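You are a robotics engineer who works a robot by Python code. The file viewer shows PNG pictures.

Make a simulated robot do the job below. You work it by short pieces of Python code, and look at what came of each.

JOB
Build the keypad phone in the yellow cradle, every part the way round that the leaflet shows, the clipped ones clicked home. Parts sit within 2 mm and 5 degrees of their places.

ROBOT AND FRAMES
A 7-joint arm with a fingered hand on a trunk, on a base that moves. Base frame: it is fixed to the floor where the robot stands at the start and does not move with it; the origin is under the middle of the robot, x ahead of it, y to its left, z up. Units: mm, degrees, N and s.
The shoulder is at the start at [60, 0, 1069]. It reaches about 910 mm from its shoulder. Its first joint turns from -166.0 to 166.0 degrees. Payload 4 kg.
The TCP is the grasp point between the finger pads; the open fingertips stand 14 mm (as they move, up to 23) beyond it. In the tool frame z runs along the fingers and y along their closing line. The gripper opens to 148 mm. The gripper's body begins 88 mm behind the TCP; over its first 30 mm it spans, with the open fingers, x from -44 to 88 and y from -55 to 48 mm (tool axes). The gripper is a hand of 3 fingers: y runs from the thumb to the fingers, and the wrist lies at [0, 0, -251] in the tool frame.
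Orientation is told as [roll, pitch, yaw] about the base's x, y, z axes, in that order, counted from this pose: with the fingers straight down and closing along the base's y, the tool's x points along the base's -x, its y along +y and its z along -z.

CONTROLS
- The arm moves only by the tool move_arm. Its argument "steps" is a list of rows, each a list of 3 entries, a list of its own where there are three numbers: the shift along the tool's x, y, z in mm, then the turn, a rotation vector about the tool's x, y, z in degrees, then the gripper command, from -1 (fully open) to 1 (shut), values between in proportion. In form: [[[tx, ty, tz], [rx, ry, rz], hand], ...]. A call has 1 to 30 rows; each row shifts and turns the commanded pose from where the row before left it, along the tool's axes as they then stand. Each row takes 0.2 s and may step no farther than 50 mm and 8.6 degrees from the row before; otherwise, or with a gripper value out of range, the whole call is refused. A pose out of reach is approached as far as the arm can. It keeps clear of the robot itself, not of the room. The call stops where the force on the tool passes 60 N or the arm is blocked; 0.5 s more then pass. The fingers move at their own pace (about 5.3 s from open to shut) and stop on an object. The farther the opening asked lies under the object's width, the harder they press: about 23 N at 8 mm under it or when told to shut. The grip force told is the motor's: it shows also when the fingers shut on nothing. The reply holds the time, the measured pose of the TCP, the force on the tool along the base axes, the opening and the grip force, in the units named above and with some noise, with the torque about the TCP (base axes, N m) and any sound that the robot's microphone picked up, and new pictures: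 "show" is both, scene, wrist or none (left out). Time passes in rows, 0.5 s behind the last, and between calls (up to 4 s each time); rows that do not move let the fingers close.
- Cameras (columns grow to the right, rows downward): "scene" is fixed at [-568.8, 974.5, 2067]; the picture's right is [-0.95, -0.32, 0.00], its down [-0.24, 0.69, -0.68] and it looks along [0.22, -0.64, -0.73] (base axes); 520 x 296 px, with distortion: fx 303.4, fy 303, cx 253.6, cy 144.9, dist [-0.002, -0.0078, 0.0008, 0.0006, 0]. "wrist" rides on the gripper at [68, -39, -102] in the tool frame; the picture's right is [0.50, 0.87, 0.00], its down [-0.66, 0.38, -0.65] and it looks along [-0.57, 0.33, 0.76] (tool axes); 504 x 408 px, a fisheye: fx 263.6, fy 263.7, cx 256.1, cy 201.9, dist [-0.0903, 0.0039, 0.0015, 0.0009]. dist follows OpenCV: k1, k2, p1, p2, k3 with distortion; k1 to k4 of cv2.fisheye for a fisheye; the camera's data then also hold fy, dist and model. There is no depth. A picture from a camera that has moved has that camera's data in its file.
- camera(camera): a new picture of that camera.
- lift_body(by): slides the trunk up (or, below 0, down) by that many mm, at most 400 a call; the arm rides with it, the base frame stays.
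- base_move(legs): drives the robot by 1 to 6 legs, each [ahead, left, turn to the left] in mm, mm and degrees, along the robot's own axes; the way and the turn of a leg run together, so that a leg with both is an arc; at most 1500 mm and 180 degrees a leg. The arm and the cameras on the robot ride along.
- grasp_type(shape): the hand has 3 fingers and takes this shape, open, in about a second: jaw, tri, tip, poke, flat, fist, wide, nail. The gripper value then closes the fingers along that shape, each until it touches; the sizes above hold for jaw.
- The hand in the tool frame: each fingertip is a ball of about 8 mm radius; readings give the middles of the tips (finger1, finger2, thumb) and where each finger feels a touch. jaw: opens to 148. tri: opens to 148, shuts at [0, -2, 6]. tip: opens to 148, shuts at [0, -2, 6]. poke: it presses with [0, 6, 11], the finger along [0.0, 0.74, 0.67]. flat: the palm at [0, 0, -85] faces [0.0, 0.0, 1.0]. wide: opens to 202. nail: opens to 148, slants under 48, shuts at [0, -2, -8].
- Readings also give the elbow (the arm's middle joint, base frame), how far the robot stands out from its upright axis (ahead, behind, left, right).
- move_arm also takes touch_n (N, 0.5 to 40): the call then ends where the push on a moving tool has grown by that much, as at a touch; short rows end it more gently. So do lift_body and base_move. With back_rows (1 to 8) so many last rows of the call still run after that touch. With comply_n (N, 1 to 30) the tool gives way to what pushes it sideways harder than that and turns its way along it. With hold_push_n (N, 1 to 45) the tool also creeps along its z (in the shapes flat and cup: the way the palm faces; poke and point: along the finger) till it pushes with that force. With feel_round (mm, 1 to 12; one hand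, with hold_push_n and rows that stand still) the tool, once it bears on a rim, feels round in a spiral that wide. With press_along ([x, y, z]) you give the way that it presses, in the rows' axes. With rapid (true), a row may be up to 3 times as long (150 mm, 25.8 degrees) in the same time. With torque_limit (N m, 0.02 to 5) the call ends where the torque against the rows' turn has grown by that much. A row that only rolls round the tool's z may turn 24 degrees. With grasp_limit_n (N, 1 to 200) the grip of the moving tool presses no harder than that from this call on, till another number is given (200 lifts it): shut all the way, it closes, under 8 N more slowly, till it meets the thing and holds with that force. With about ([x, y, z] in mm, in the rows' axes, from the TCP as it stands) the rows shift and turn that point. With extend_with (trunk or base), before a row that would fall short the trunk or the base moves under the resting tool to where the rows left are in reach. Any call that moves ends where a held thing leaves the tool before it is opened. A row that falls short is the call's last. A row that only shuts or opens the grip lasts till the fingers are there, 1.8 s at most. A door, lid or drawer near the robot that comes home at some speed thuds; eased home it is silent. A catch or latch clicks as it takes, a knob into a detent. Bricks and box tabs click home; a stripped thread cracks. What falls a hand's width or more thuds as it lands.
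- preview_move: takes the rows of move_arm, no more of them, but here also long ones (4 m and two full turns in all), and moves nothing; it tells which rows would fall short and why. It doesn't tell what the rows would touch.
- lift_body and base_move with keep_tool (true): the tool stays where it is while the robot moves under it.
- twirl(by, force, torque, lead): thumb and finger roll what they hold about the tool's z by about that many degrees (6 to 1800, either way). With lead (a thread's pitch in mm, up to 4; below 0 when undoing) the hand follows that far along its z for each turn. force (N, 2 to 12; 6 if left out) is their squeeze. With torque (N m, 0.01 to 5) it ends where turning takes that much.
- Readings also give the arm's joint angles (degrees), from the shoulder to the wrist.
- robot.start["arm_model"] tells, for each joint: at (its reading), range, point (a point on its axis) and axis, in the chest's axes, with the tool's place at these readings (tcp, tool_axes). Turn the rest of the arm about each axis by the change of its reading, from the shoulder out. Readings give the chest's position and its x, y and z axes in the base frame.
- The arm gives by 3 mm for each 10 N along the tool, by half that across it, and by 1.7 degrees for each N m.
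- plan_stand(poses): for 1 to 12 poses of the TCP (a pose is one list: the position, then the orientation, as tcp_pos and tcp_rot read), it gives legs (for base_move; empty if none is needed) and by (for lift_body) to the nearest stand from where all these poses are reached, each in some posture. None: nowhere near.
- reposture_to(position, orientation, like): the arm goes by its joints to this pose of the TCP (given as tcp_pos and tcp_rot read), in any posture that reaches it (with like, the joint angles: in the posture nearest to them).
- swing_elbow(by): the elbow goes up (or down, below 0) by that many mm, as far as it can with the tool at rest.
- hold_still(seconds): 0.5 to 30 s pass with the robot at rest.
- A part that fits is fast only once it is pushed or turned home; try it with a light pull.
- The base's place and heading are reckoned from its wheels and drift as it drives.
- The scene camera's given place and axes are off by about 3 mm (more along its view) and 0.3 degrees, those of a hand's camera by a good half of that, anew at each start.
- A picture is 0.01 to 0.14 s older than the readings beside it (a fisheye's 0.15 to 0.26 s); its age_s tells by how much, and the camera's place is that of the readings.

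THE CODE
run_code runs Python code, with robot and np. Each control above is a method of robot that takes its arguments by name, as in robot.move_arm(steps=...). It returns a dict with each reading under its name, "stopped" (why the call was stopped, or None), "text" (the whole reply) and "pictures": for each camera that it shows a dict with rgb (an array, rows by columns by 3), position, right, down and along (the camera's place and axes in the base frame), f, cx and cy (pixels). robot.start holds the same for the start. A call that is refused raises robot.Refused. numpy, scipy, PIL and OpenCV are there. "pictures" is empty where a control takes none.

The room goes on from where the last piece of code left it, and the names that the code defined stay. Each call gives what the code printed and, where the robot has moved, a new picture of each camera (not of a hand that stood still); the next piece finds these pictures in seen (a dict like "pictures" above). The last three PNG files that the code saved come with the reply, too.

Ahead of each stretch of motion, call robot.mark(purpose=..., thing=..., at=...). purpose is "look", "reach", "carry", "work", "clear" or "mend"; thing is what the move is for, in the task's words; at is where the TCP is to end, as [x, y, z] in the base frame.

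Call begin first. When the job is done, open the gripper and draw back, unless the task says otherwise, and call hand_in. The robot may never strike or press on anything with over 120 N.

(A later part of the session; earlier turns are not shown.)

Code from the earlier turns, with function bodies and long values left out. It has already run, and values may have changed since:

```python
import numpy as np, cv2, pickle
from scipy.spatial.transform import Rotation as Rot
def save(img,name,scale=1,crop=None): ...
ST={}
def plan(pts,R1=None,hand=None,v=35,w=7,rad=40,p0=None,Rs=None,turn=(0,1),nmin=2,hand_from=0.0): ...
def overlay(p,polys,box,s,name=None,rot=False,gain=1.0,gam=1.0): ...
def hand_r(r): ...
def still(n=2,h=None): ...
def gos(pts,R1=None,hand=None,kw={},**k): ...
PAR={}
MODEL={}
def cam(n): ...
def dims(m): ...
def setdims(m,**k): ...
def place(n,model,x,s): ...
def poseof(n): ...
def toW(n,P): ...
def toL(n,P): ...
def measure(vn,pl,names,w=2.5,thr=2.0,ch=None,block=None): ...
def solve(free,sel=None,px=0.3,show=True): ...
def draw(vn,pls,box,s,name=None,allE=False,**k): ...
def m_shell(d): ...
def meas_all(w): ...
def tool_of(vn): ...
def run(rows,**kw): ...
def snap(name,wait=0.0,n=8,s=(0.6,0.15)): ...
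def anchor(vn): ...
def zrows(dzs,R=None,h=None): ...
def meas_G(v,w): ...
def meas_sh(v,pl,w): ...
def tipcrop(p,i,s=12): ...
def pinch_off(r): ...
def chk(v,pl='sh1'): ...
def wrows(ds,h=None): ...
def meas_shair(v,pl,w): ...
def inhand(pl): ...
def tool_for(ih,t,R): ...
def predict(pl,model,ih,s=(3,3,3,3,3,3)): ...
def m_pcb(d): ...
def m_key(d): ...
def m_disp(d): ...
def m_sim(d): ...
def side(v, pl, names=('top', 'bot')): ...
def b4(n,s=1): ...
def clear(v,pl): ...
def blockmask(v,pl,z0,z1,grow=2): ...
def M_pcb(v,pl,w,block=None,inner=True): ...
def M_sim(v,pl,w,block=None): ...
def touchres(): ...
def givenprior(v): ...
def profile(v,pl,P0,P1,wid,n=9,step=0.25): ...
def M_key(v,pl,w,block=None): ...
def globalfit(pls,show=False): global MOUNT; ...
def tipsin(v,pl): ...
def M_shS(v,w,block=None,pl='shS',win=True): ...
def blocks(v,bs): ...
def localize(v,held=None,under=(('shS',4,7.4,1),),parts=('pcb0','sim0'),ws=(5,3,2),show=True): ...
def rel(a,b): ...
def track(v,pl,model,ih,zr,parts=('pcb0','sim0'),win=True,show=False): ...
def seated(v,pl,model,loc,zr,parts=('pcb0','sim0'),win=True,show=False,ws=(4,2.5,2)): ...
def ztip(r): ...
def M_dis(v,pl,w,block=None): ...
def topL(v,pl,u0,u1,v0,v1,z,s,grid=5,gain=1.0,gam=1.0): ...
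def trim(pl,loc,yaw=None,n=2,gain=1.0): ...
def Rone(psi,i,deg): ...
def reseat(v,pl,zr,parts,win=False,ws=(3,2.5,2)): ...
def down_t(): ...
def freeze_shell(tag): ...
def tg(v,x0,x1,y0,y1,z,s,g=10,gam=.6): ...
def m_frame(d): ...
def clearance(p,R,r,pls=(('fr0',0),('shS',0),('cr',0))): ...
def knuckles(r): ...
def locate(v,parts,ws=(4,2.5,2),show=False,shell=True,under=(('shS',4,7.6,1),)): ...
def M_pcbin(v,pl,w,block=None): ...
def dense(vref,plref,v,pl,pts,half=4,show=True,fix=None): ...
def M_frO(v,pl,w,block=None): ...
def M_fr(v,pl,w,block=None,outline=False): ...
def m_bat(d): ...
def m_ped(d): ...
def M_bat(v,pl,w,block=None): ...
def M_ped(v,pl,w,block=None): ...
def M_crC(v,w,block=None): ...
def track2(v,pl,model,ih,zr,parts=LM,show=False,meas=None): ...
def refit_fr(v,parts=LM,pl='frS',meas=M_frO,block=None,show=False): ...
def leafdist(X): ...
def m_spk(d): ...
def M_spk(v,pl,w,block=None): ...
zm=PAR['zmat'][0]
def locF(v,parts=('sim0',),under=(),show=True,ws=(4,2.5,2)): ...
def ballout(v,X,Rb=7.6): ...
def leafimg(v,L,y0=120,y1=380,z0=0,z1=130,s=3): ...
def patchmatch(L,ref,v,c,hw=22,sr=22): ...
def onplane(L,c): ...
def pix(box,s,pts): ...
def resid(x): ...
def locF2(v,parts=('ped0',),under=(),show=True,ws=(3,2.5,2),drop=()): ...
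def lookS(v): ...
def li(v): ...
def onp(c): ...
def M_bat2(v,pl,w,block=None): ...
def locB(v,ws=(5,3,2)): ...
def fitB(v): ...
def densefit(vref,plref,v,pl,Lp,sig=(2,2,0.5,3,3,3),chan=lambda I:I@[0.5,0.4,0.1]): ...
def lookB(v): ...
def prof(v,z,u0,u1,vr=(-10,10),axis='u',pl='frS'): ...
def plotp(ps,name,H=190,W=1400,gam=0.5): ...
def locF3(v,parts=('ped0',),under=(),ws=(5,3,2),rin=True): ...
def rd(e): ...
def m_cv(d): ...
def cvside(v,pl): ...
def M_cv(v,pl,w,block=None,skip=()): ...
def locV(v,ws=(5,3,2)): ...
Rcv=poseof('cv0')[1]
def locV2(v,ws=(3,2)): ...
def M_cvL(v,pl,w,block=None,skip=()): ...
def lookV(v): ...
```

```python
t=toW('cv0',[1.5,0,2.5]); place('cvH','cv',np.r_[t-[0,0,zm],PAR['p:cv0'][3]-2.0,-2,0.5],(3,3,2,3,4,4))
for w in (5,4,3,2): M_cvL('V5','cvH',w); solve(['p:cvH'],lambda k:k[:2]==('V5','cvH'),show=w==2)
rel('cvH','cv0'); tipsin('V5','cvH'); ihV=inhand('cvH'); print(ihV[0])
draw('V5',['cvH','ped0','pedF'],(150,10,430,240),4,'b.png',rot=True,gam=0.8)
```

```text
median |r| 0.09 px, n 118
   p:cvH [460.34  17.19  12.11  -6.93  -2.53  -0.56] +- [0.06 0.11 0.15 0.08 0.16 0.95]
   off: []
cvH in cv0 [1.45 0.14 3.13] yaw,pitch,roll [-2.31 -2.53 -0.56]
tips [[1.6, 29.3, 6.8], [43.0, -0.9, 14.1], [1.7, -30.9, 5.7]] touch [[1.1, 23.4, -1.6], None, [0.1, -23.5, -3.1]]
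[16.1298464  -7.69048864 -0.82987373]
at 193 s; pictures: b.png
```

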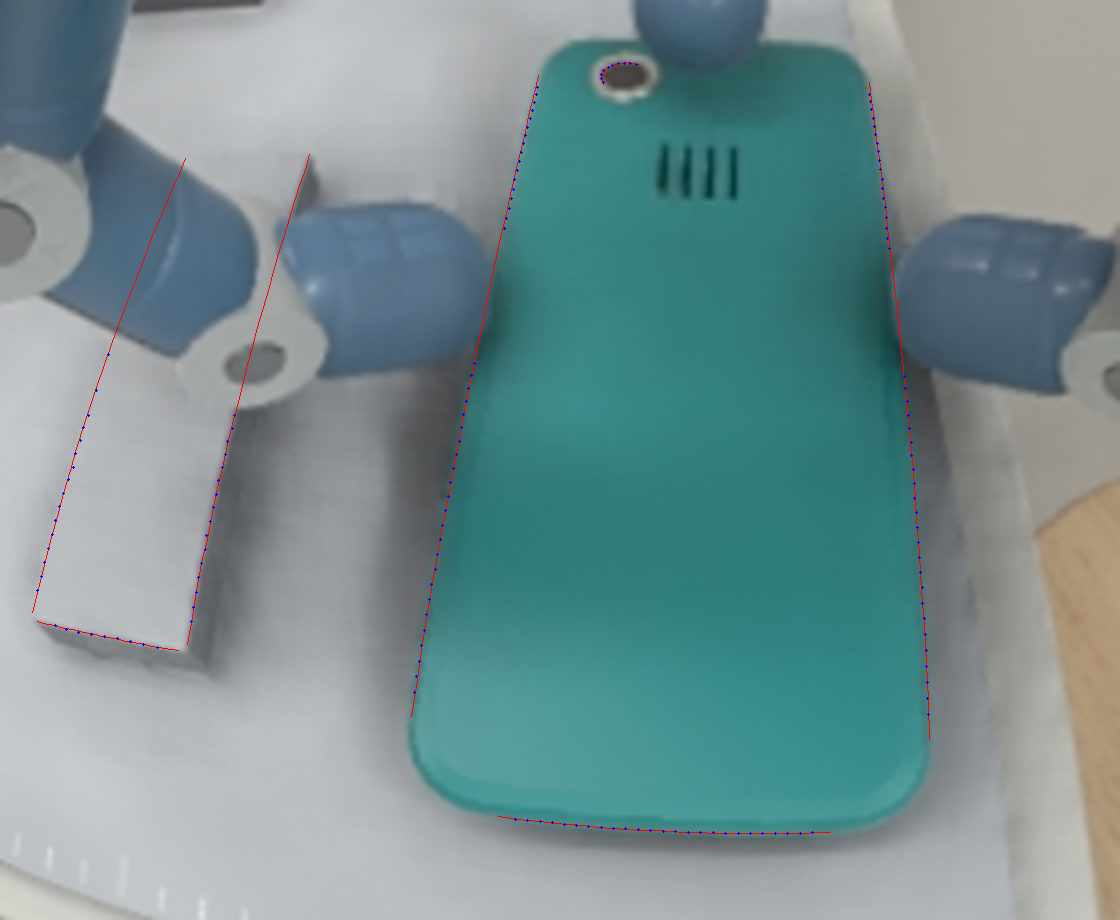

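```python
Rf=poseof('frS')[1]; zc=6.9+2.0
pT,RT=tool_for(ihV,toW('frS',[0,0,zc]),Rf)
robot.mark(purpose='carry',thing='back cover',at=pT.round(1).tolist())
run(zrows([3,5])+still(1))
def fitV(v,sig=(2,2,1,2,3,1),ws=(5,3,2),block=None,skip=()):
    predict('cvH','cv',ihV,sig)
    for w in ws: M_cvL(v,'cvH',w,block,skip); solve(['p:cvH'],lambda k:k[:2]==(v,'cvH'),show=w==ws[-1])
    ih=inhand('cvH'); print('ih',ih[0].round(2),'was',ihV[0].round(2),'drot',Rot.from_matrix(ihV[1].T@ih[1]).as_euler('ZYX',degrees=True).round(2)); return ih
snap('V6',s=(0.6,0.15)); ih=fitV('V6'); rel('cvH','cv0'); tipsin('V6','cvH')
draw('V6',['cvH'],(150,10,430,240),4,'b.png',rot=True,gam=0.8,allE=True)
```

```text
stopped=None; time_s=194.1; tcp_pos=[474.9, 12.5, 824.3]; tcp_rot=[4.5, -8.1, -35.0]; wrist_force=[0.5, -1.5, -0.1]; wrist_torque=[-0.02, 0.0, 0.02]; width=47.4; grip_force=4.6; shape=nail; fingertips=[[28.8, 18.6, -7.7], [-23.4, 12.4, -9.8], [-0.4, -33.9, -6.6]]; touch=[[28.6, 12.3, 1.1], None, [4.8, -29.5, 1.4]]; joint angles=[6.4, 40.7, -32.4, 109.3, 46.4, 34.7, -124.9]; joints allow a turn about the tool's z of=[310.0, -140.0]
est [477.88  14.3  826.7 ] [  4.28  -8.18 -35.13] reading-est [-2.98 -1.8  -2.4 ]
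given-est cam [-2.85 -2.07 -1.3 ]
median |r| 0.11 px, n 117
   p:cvH [459.69  16.76  19.92  -6.01  -2.26  -0.06] +- [0.06 0.08 0.12 0.07 0.16 0.67]
   off: []
ih [16.44 -8.43 -0.74] was [16.13 -7.69 -0.83] drot [0.92 0.26 0.55]
cvH in cv0 [ 0.84 -0.34 10.94] yaw,pitch,roll [-1.4  -2.26 -0.06]
tips [[1.3, 29.7, 7.1], [43.5, -0.9, 14.4], [1.7, -30.4, 6.2]] touch [[-0.4, 24.0, -2.0], None, [0.3, -24.1, -2.0]]
at 194 s; pictures: scene, wrist, b.png
```

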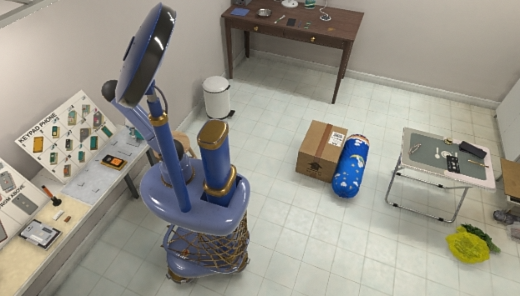

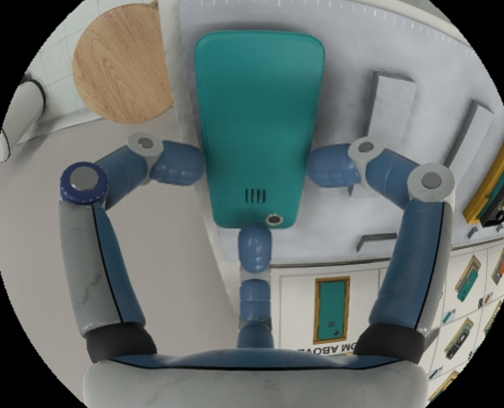

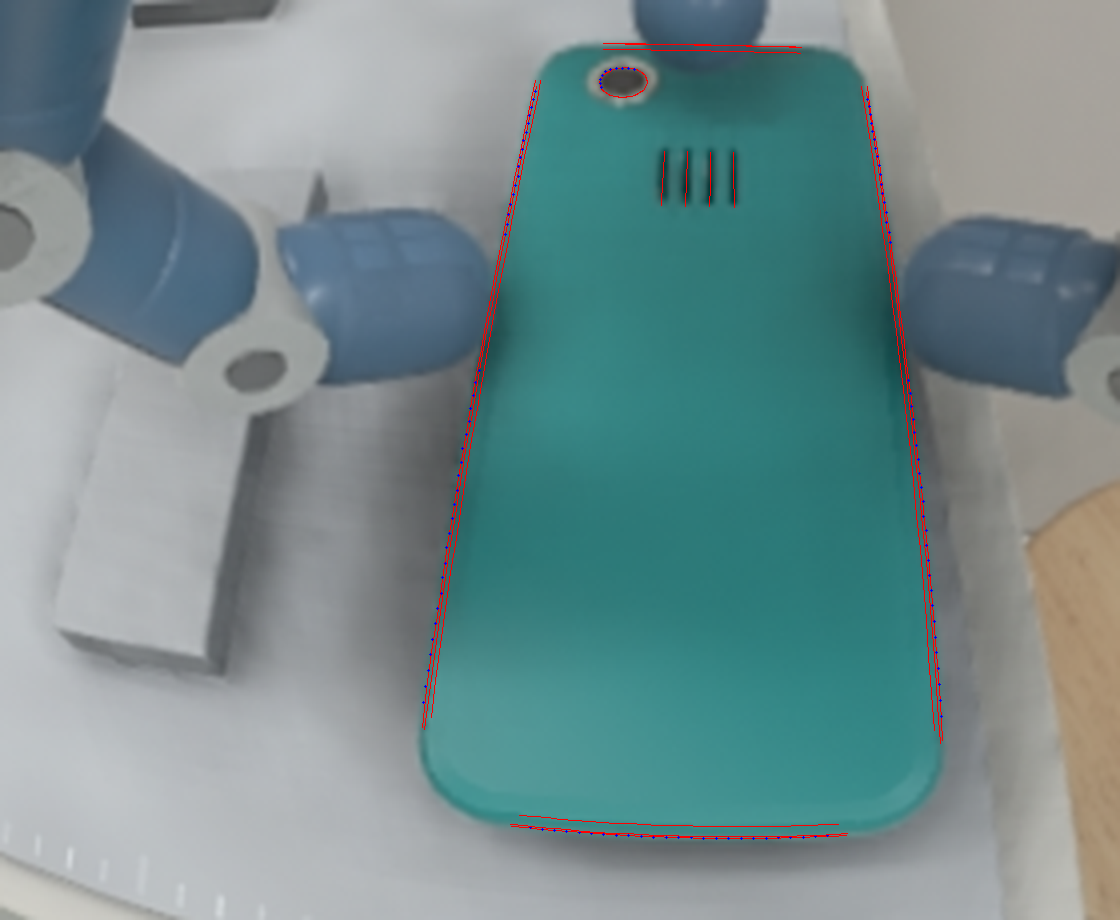

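```python
ihV=ih
pT,RT=tool_for(ihV,toW('frS',[0,0,zc+7.5]),Rf)
gos([ST['p']+[0,10,22],pT+[0,-5,12],pT],RT,v=22,rad=14)
def locC(v,ws=(5,3,2)):
    for w in ws:
        b0=blocks(v,[('cvH',-2.2,0,3),('shS',4,15.1,1)])
        M_ped(v,'ped0',w,b0); M_crC(v,w,b0)
        solve(['v:'+v],lambda k:k[0]==v and k[1] in('ped0','cr') and k[1:]!=('cr','top-u'),show=w==ws[-1],px=0.3 if w<4 else 1.0)
        anchor(v); predict('cvH','cv',ihV)
snap('V7',s=(1.5,0.3)); predict('cvH','cv',ihV); locC('V7'); ih=fitV('V7'); rel('cvH','frS'); tipsin('V7','cvH')
draw('V7',['cvH','cr','ped0'],(90,10,350,250),4.5,'b.png',rot=True,gam=0.7)
```

```text
stopped=None; time_s=197.4; tcp_pos=[490.4, 232.4, 841.3]; tcp_rot=[3.7, -5.9, -32.4]; wrist_force=[-0.1, -0.6, 1.0]; mean force=[0.18, -0.31, -0.13]; wrist_torque=[0.01, -0.01, -0.02]; width=47.4; grip_force=4.0; shape=nail; fingertips=[[28.8, 18.6, -7.7], [-23.4, 12.4, -9.8], [-0.4, -33.9, -6.6]]; touch=[[28.2, 12.5, 1.5], None, [4.8, -30.2, 1.0]]; joint angles=[-28.4, 34.9, -37.4, 118.6, 41.8, 32.0, -96.2]; joints allow a turn about the tool's z of=[290.0, -170.0]
est [495.3  234.29 840.57] [  3.23  -6.18 -32.41] reading-est [-4.9  -1.89  0.73]
given-est cam [-3.91 -2.84  1.4 ]
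anchor shift [-2.04 -0.71  0.43] [ 0.23  0.34 -0.33]
anchor shift [-0.8   0.04  0.74] [ 0.32 -0.27  0.24]
median |r| 0.08 px, n 112
   v:V7 [-1.35 -0.64 -2.72  0.24  0.26  0.4 ] +- [0.26 0.37 0.26 0.21 0.09 0.09]
   off: []
anchor shift [-0.01  0.07 -0.19] [-0.08  0.15  0.02]
median |r| 0.19 px, n 118
   p:cvH [473.81 235.31  35.63  -3.4    0.15   0.78] +- [0.06 0.08 0.13 0.07 0.17 0.67]
   off: []
ih [16.64 -8.62 -0.81] was [16.44 -8.43 -0.74] drot [ 0.11 -0.1   0.31]
cvH in frS [-3.09 -0.8  17.51] yaw,pitch,roll [0.03 0.15 0.78]
tips [[1.7, 29.8, 6.9], [43.8, -0.8, 14.3], [2.0, -30.3, 6.3]] touch [[0.4, 24.1, -2.5], None, [0.1, -24.6, -1.6]]
at 197 s; pictures: scene, wrist, b.png
```

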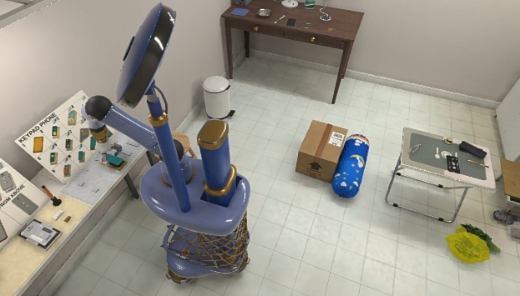

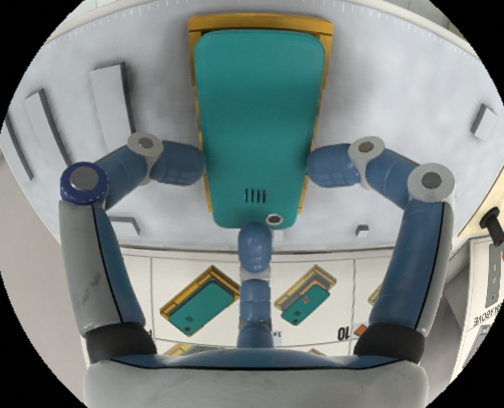

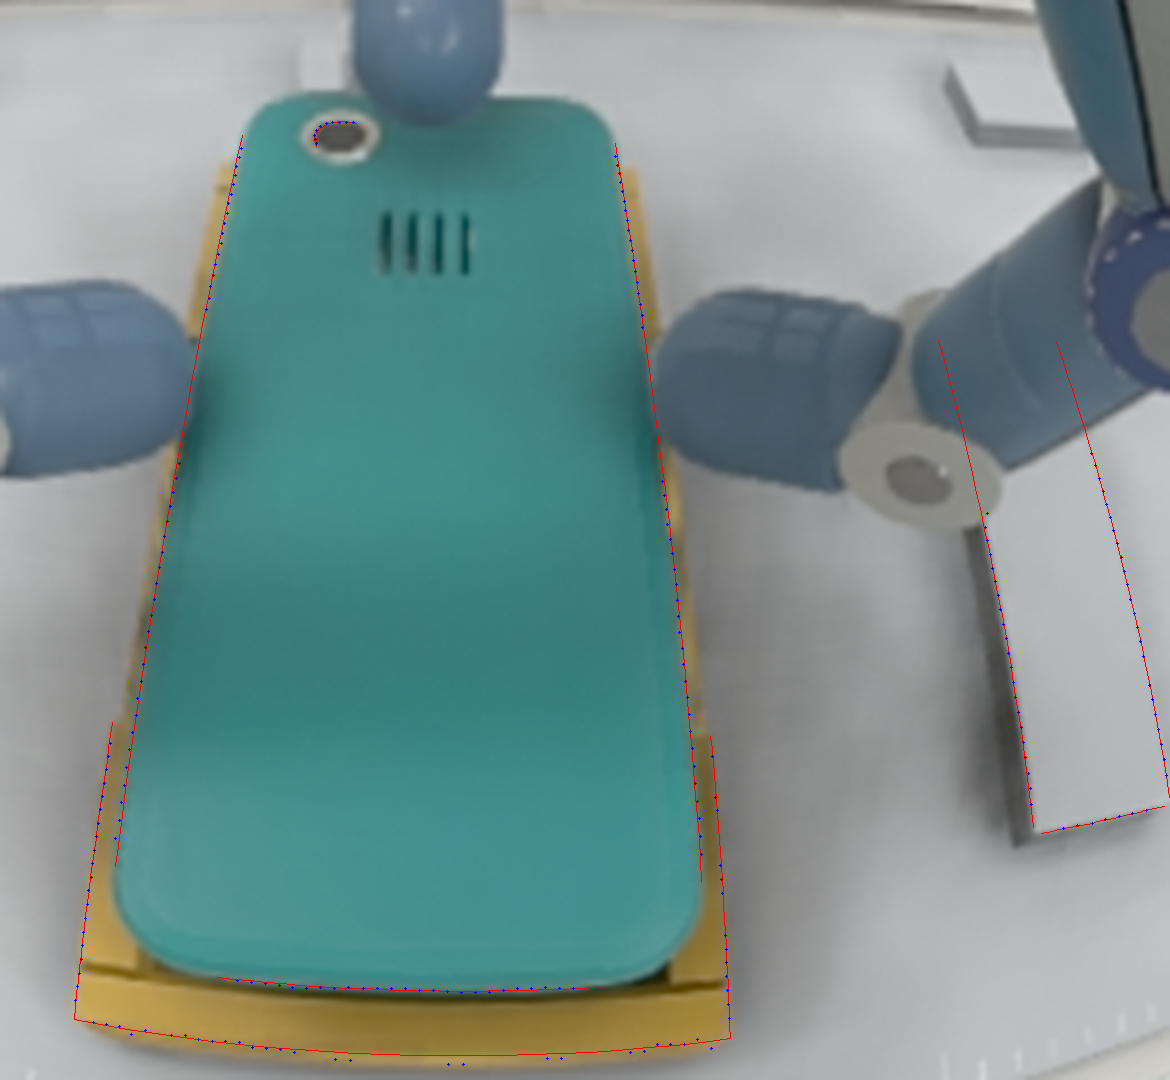

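```python
print(dims('cr')); rel('frS','cr')
zcr=float(dims('cr')['h2'])-toL('cr',poseof('frS')[0])[2]; print(zcr)
ps=[]
for v in ('Sp4','Si4','Si8','B11','V7'):
    a=prof(v,zcr,-66,-48,(24.8,27.5)); b=prof(v,zcr,-66,-48,(-27.5,-24.8)); c=prof(v,6.7,-66,-48,(-10,10))
    ps.append((v,(a[0],np.c_[a[1][:,1],b[1][:,1],c[1][:,1]])))
plotp(ps,'a.png')
save(np.vstack([topL(v,'frS',-68,-25,-34,34,zcr,7,gam=0.6) for v in ('F9','B11','V7')]),'c.png')
```

```text
{'A': np.float64(63.13954843419331), 'B': np.float64(31.35967932019769), 'a': np.float64(56.37316865843264), 'b': np.float64(24.452853032458627), 'g': np.float64(27.814182547714832), 'h1': np.float64(9.940472879266188), 'h2': np.float64(13.910356028038278), 'c': np.float64(1.2196674420024698)}
frS in cr [ 0.1   0.24 18.12] yaw,pitch,roll [0.13 0.   0.  ]
-4.211546745488887
at 197 s; pictures: a.png, c.png
```

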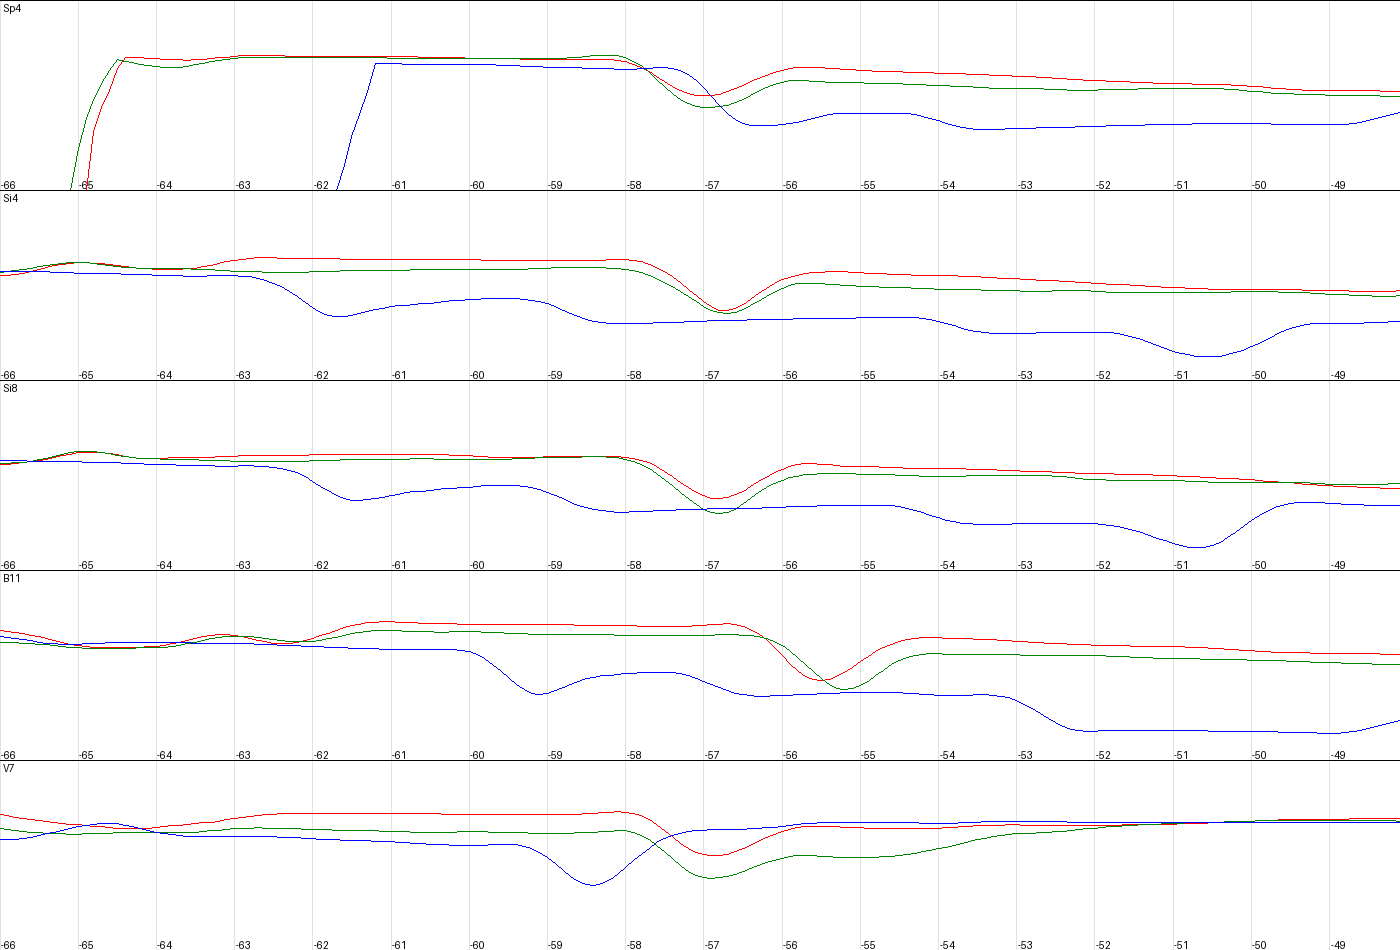

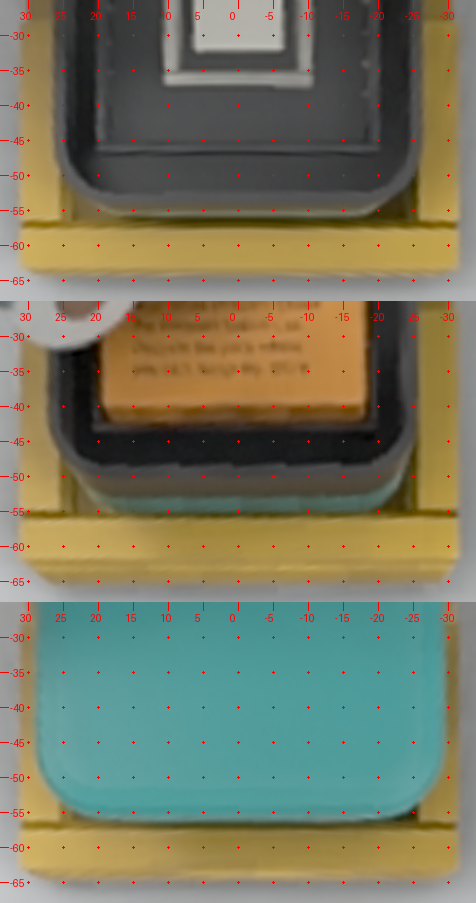

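```python
ihV=ih
pT,RT=tool_for(ihV,toW('frS',[0,0,zc+4.0]),Rf@Rot.from_euler('x',0.4,degrees=True).as_matrix()); print(Rf.T@(pT-ST['p']))
run(plan([pT],RT,v=2.2,nmin=3)+still(2))
def lookC(v,ws=(4,3,2)):
    predict('cvH','cv',ihV); locC(v,ws); ih=fitV(v,ws=(3,2)); rel('cvH','frS'); tipsin(v,'frS')
    draw(v,['cvH','cr','ped0'],(90,5,350,250),4.5,'b.png',rot=True,gam=0.7); return ih
snap('V8',s=(0.8,0.2)); ih=lookC('V8')
```

```text
[ 3.08772244  0.80124203 -4.5563139 ]
stopped=None; time_s=198.7; tcp_pos=[495.1, 233.0, 837.1]; tcp_rot=[3.4, -6.2, -32.1]; wrist_force=[0.5, 0.0, -0.9]; mean force=[-0.05, -0.44, -0.25]; wrist_torque=[-0.01, 0.02, 0.01]; width=47.4; grip_force=4.2; shape=nail; fingertips=[[28.8, 18.6, -7.7], [-23.4, 12.4, -9.8], [-0.4, -33.9, -6.6]]; touch=[[28.3, 11.9, 1.1], None, [5.2, -30.0, 0.9]]; joint angles=[-28.2, 35.8, -36.9, 117.9, 41.9, 31.5, -96.4]; joints allow a turn about the tool's z of=[290.0, -170.0]
est [495.58 234.31 837.  ] [  3.26  -6.05 -32.52] reading-est [-0.48 -1.31  0.1 ]
given-est cam [-0.14 -2.16  0.23]
anchor shift [0.88 0.13 0.04] [-0.03 -0.09  0.4 ]
anchor shift [ 0.02 -0.    0.06] [ 0.05 -0.05  0.08]
median |r| 0.11 px, n 170
   v:V8 [-0.63  0.35  0.56 -0.14  0.38 -0.31] +- [0.19 0.25 0.17 0.13 0.07 0.06]
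   off: []
anchor shift [-0.01  0.    0.01] [ 0.   -0.01  0.01]
median |r| 0.11 px, n 118
   p:cvH [477.93 235.91  31.28  -2.98   0.15   0.38] +- [0.05 0.08 0.12 0.07 0.16 0.66]
   off: []
ih [16.54 -8.55 -1.  ] was [16.64 -8.62 -0.81] drot [-0.04  0.29 -0.05]
cvH in frS [ 0.98  0.05 13.16] yaw,pitch,roll [0.45 0.15 0.38]
tips [[2.3, 29.8, 20.1], [44.7, -0.6, 27.4], [3.1, -30.3, 19.1]] touch [[0.6, 23.6, 11.0], None, [1.0, -24.2, 11.2]]
at 199 s; pictures: scene, wrist, b.png
```

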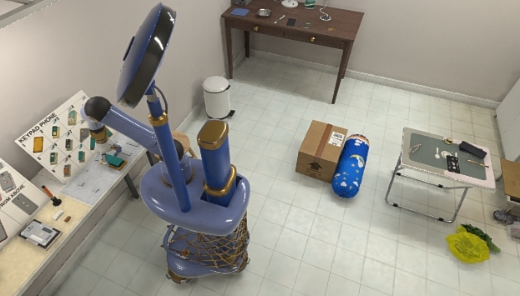

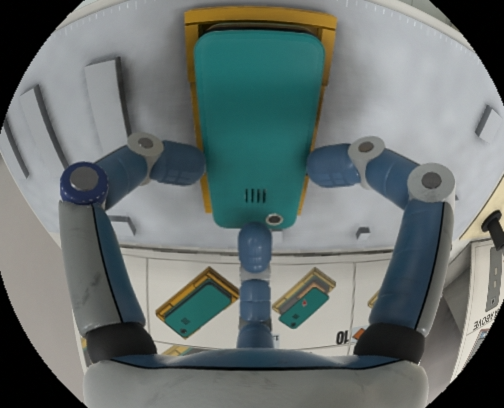

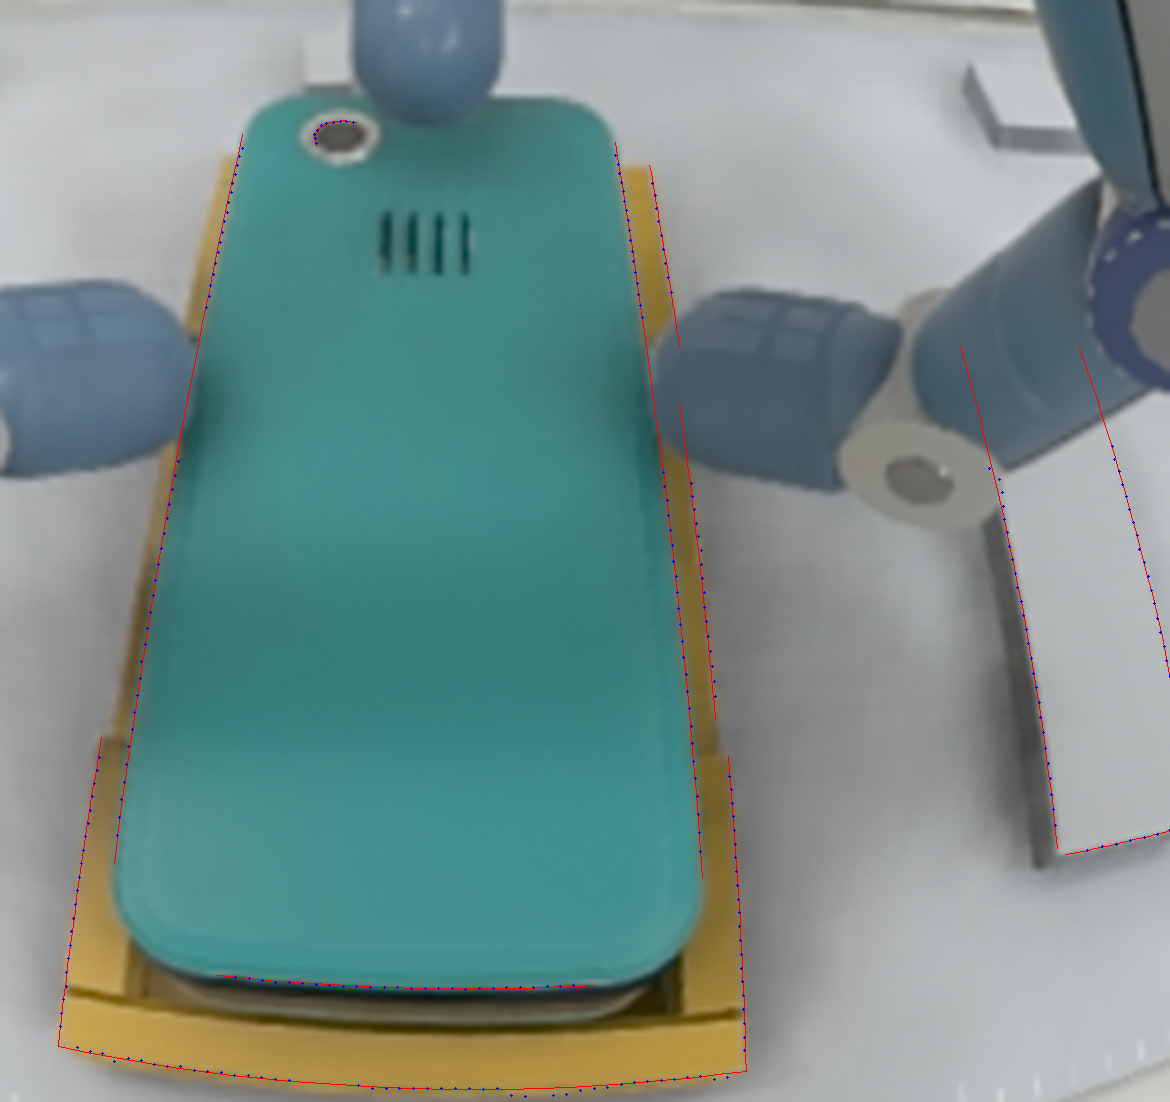

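```python
ihV=ih
pT,RT=tool_for(ihV,toW('frS',[0.05,0,12.2]),Rf@Rot.from_euler('x',0.3,degrees=True).as_matrix()); print(Rf.T@(pT-ST['p']))
rows=plan([pT],RT,v=1.0,nmin=2)+zrows([-0.8,-0.7]+[-0.5]*7,R=RT)
r=run(rows,touch_n=1.8)
import re
m=re.search(r'row (\d+)',ST['r']['stopped'] or ''); nrow=int(m.group(1)) if m else len(rows)
ST['R']=RT; ST['p']=pT-[0,0,max(0,sum(([0.8,0.7]+[0.5]*7)[:max(0,nrow-2)])-1.0)]
snap('V9',s=(1.0,0.2)); ih=lookC('V9')
```

```text
[-0.93521951 -0.1892345  -0.90775666]
(pose from readings)
stopped=stopped in row 5: the force on the tool changed by as much as was asked; the commanded pose now lies on the row's line, as far along as the tool got; time_s=200.3; tcp_pos=[494.1, 232.8, 833.3]; tcp_rot=[3.4, -6.2, -32.5]; wrist_force=[0.2, 1.3, 0.6]; wrist_torque=[0.04, 0.03, 0.02]; width=47.4; grip_force=4.6; shape=nail; fingertips=[[28.8, 18.6, -7.7], [-23.4, 12.4, -9.8], [-0.4, -33.9, -6.6]]; touch=[[27.5, 12.4, 1.1], None, [4.6, -30.0, 1.0]]; joint angles=[-28.0, 36.1, -36.6, 118.0, 42.3, 31.1, -96.2]; joints allow a turn about the tool's z of=[290.0, -170.0]; stopped in row 5=the force on the tool changed by as much as was asked; the commanded pose now lies on the row's line, as far along as the tool got
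est [495.47 234.24 833.3 ] [  3.36  -6.16 -32.45] reading-est [-1.37 -1.44 -0.  ]
given-est cam [-1.02 -2.11 -0.81]
anchor shift [ 0.13  0.26 -0.66] [ 0.08 -0.02  0.01]
anchor shift [-0.06 -0.04  0.09] [ 0.08 -0.08  0.01]
median |r| 0.11 px, n 170
   v:V9 [-0.06 -0.61  0.41 -0.09  0.13  0.1 ] +- [0.17 0.2  0.1  0.1  0.06 0.06]
   off: []
anchor shift [-0.02  0.01 -0.02] [-0.01  0.01  0.01]
median |r| 0.09 px, n 118
   p:cvH [477.   236.15  28.84  -3.32  -0.02   0.59] +- [0.05 0.08 0.12 0.07 0.16 0.65]
   off: []
ih [16.57 -8.57 -1.14] was [16.54 -8.55 -1.  ] drot [0.08 0.07 0.13]
cvH in frS [ 0.04  0.23 10.72] yaw,pitch,roll [ 0.11 -0.02  0.59]
tips [[1.6, 29.9, 17.5], [43.7, -0.7, 25.0], [2.0, -30.2, 16.4]] touch [[0.9, 23.9, 8.6], None, [0.4, -24.3, 8.6]]
at 200 s; pictures: scene, wrist, b.png
```

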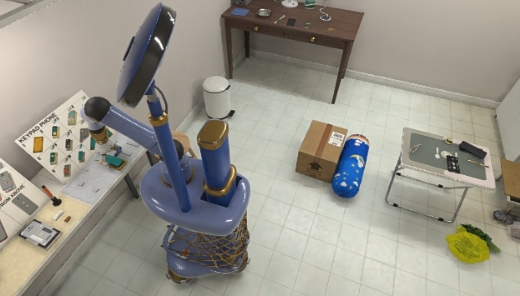

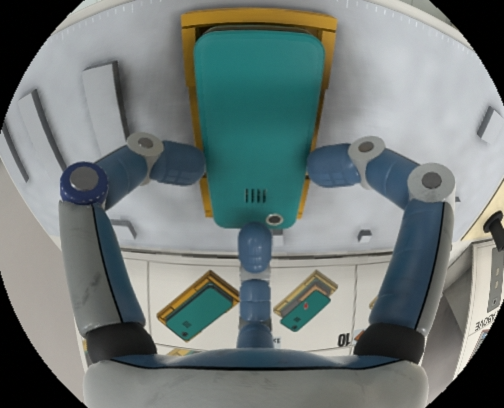

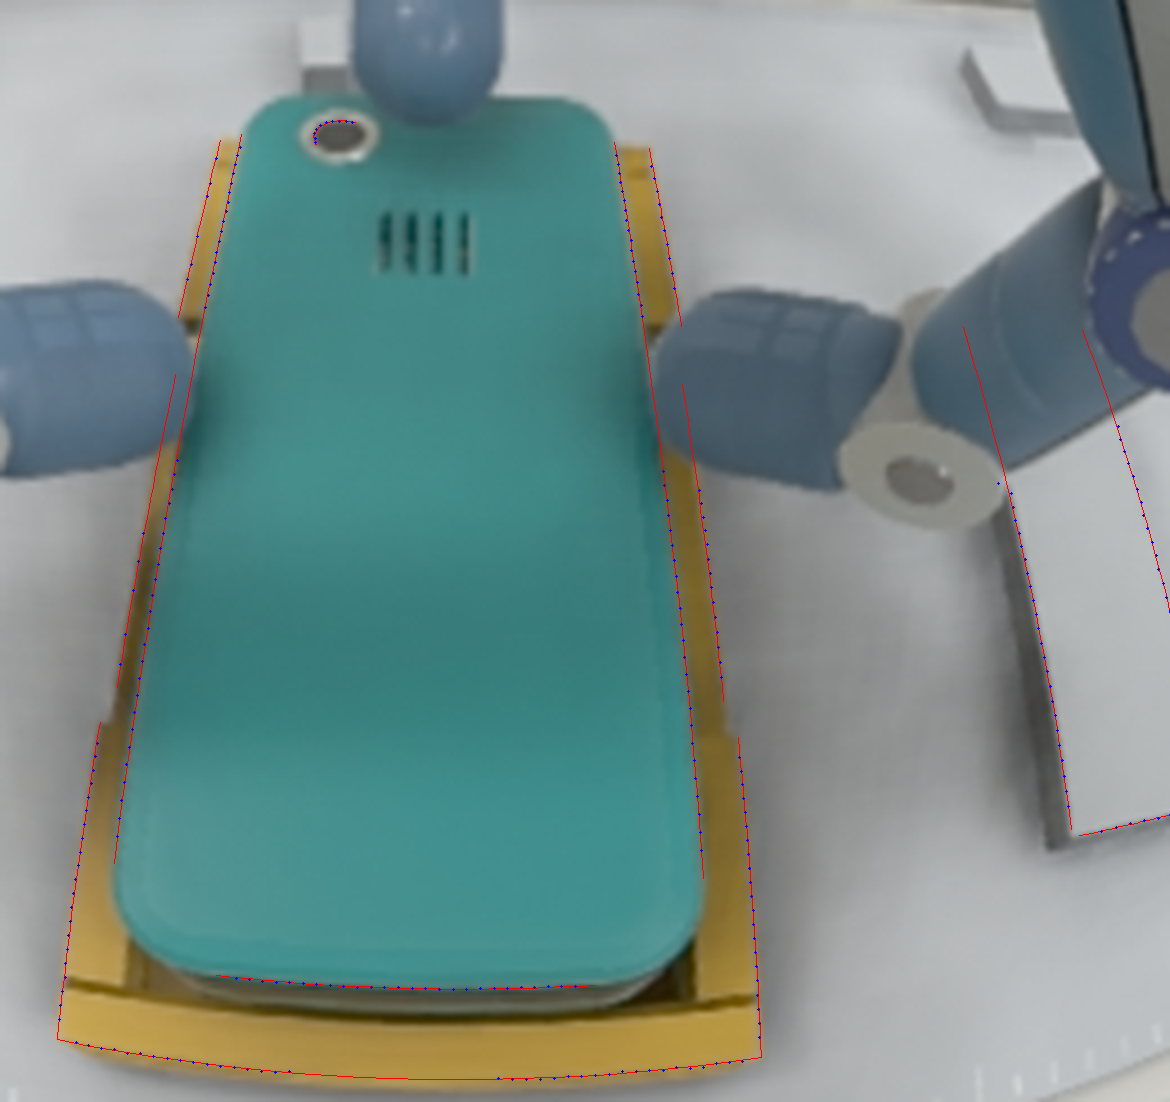

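```python
robot.mark(purpose='work',thing='back cover',at=(ST['p']-[0,0,1.8]).round(1).tolist())
ihV=ih; Rb=ST['R'].copy(); pb=ST['p'].copy()
r=run(zrows([-0.5]*9),touch_n=4.5)
ST['R']=Rb; ST['p']=pb-[0,0,1.3]
snap('V10',s=(1.0,0.2)); ih=lookC('V10')
```

```text
(pose from readings)
stopped=stopped in row 9: the force on the tool changed by as much as was asked; the commanded pose now lies on the row's line, as far along as the tool got; time_s=202.6; tcp_pos=[494.6, 233.3, 831.2]; tcp_rot=[3.3, -6.3, -32.4]; wrist_force=[0.7, -0.2, 1.2]; wrist_torque=[-0.01, 0.04, -0.02]; width=46.9; grip_force=4.0; shape=nail; fingertips=[[28.8, 18.6, -7.7], [-23.4, 12.4, -9.8], [-0.4, -33.9, -6.6]]; touch=[[27.7, 12.9, 1.2], None, [4.8, -30.6, 0.1]]; joint angles=[-27.8, 36.3, -36.3, 118.0, 42.4, 30.9, -96.3]; joints allow a turn about the tool's z of=[290.0, -170.0]; heard=snap; stopped in row 9=the force on the tool changed by as much as was asked; the commanded pose now lies on the row's line, as far along as the tool got
est [496.08 235.04 832.5 ] [  3.45  -6.43 -32.39] reading-est [-1.48 -1.74 -1.3 ]
given-est cam [-0.01 -2.35  0.93]
anchor shift [-0.   -0.26 -0.08] [-0.02  0.    0.  ]
anchor shift [-0.12  0.02 -0.01] [-0.01 -0.01  0.03]
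median |r| 0.10 px, n 184
   v:V10 [-0.23 -0.16 -0.03 -0.   -0.   -0.05] +- [0.16 0.2  0.09 0.1  0.06 0.06]
   off: []
anchor shift [-0.01  0.01 -0.01] [-0.    0.01  0.  ]
median |r| 0.08 px, n 118
   p:cvH [476.9  235.96  27.81  -3.32  -0.07   0.12] +- [0.05 0.08 0.12 0.07 0.15 0.65]
   off: []
ih [16.52 -8.47 -1.5 ] was [16.57 -8.57 -1.14] drot [-0.02 -0.05 -0.43]
cvH in frS [-0.04  0.03  9.69] yaw,pitch,roll [ 0.11 -0.07  0.12]
tips [[1.5, 29.7, 16.1], [43.6, -0.9, 23.6], [1.9, -30.4, 15.1]] touch [[0.8, 24.1, 7.1], None, [-0.2, -25.0, 8.0]]
at 203 s; pictures: scene, wrist, b.png
```

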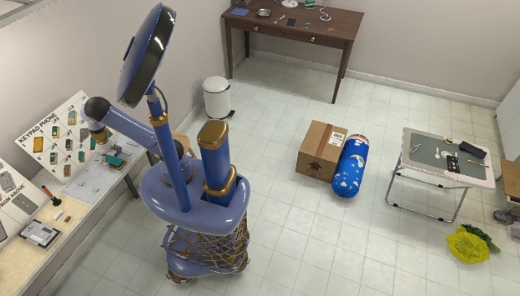

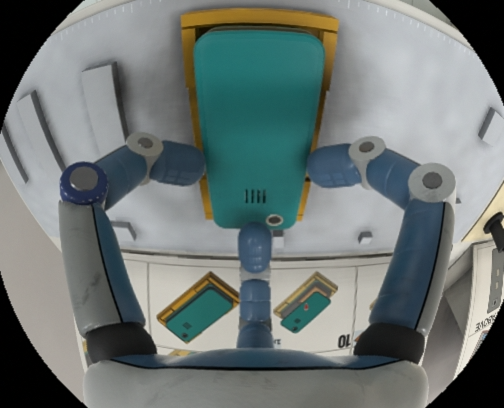

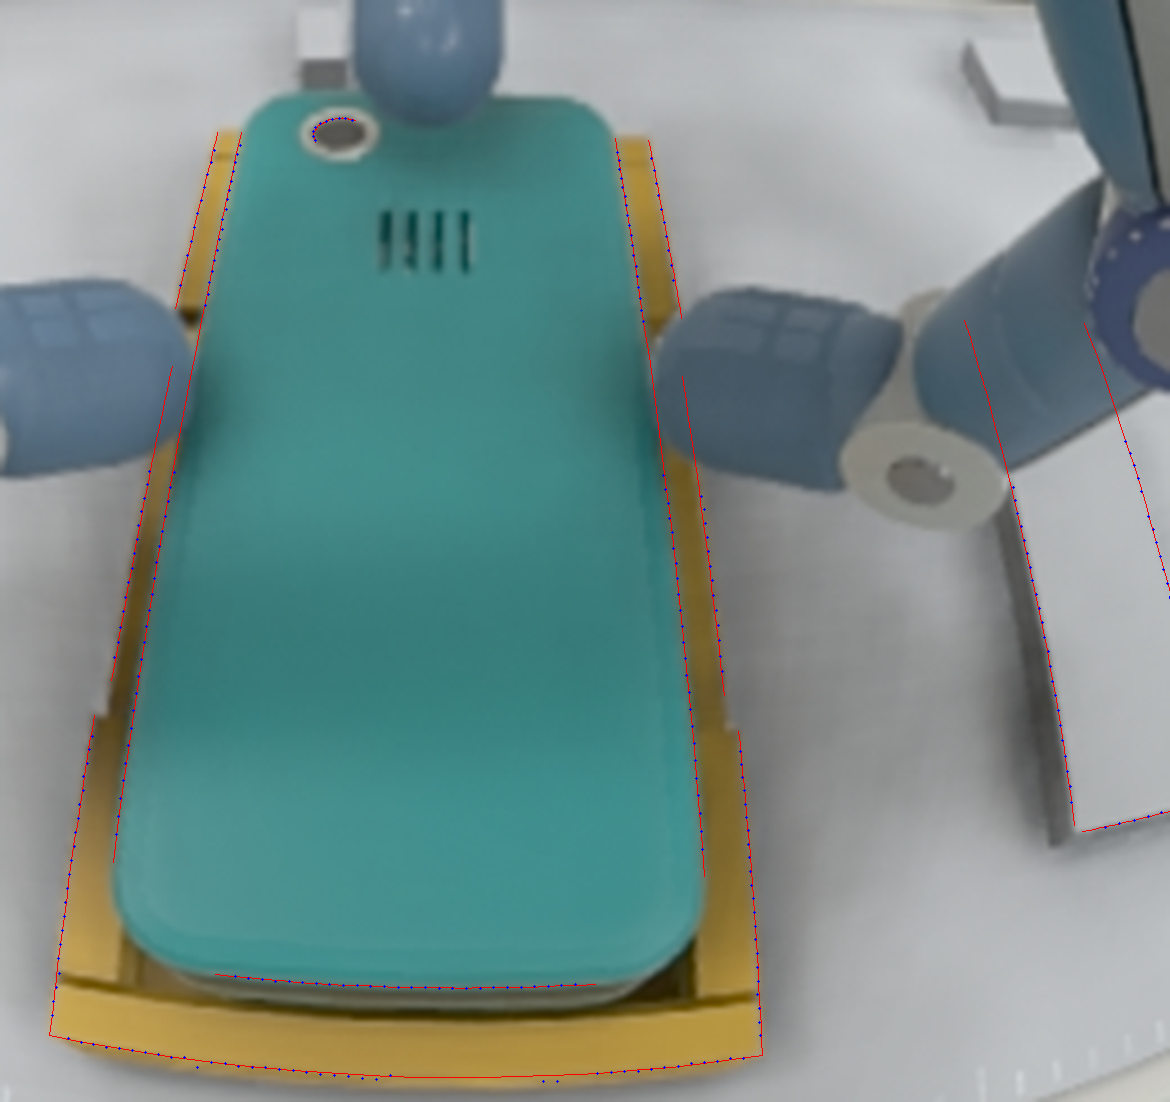

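```python
ihV=ih
run(zrows([1.2,1.2])+still(2))
snap('V11',s=(1.0,0.2)); ih=lookC('V11')
a=overlay(cam('V10'),[],(170,0,350,60),7,rot=True,gam=0.6); b=overlay(cam('V11'),[],(170,0,350,60),7,rot=True,gam=0.6); c=overlay(cam('V8'),[],(170,0,350,60),7,rot=True,gam=0.6)
save(np.vstack([a,b,c]),'a.png')
```

```text
stopped=None; time_s=203.4; tcp_pos=[493.7, 232.2, 834.4]; tcp_rot=[3.4, -6.2, -32.5]; wrist_force=[-0.4, -0.9, -1.1]; mean force=[-0.39, 0.17, -0.54]; wrist_torque=[0.0, -0.01, 0.03]; width=46.9; grip_force=4.4; shape=nail; fingertips=[[28.8, 18.6, -7.7], [-23.4, 12.4, -9.8], [-0.4, -33.9, -6.6]]; touch=[[27.9, 11.9, 1.2], None, [4.7, -30.0, 1.4]]; joint angles=[-28.0, 36.0, -36.5, 118.1, 42.1, 31.0, -96.1]; joints allow a turn about the tool's z of=[290.0, -170.0]
est [495.44 234.3  835.61] [  3.52  -6.35 -32.46] reading-est [-1.74 -2.1  -1.21]
given-est cam [-0.97 -1.42 -0.77]
anchor shift [ 0.07  0.06 -0.49] [ 0.02  0.02 -0.07]
anchor shift [-0.14  0.03  0.04] [-0.01 -0.03  0.02]
median |r| 0.10 px, n 167
   v:V11 [ 0.15 -0.41  0.23 -0.   -0.03  0.04] +- [0.17 0.21 0.11 0.1  0.06 0.06]
   off: []
anchor shift [-0.02  0.01  0.  ] [-0.    0.01  0.  ]
median |r| 0.11 px, n 118
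   p:cvH [476.73 236.05  29.58  -3.12  -1.94   0.1 ] +- [0.05 0.08 0.12 0.07 0.16 0.68]
   off: []
ih [16.6  -8.55 -1.33] was [16.52 -8.47 -1.5 ] drot [ 0.24 -1.86 -0.03]
cvH in frS [-0.23  0.11 11.46] yaw,pitch,roll [ 0.31 -1.94  0.1 ]
tips [[1.4, 29.8, 18.1], [43.5, -0.9, 25.6], [1.7, -30.3, 17.0]] touch [[0.1, 23.5, 8.9], None, [0.2, -24.4, 8.8]]
at 203 s; pictures: scene, wrist, b.png, a.png
```

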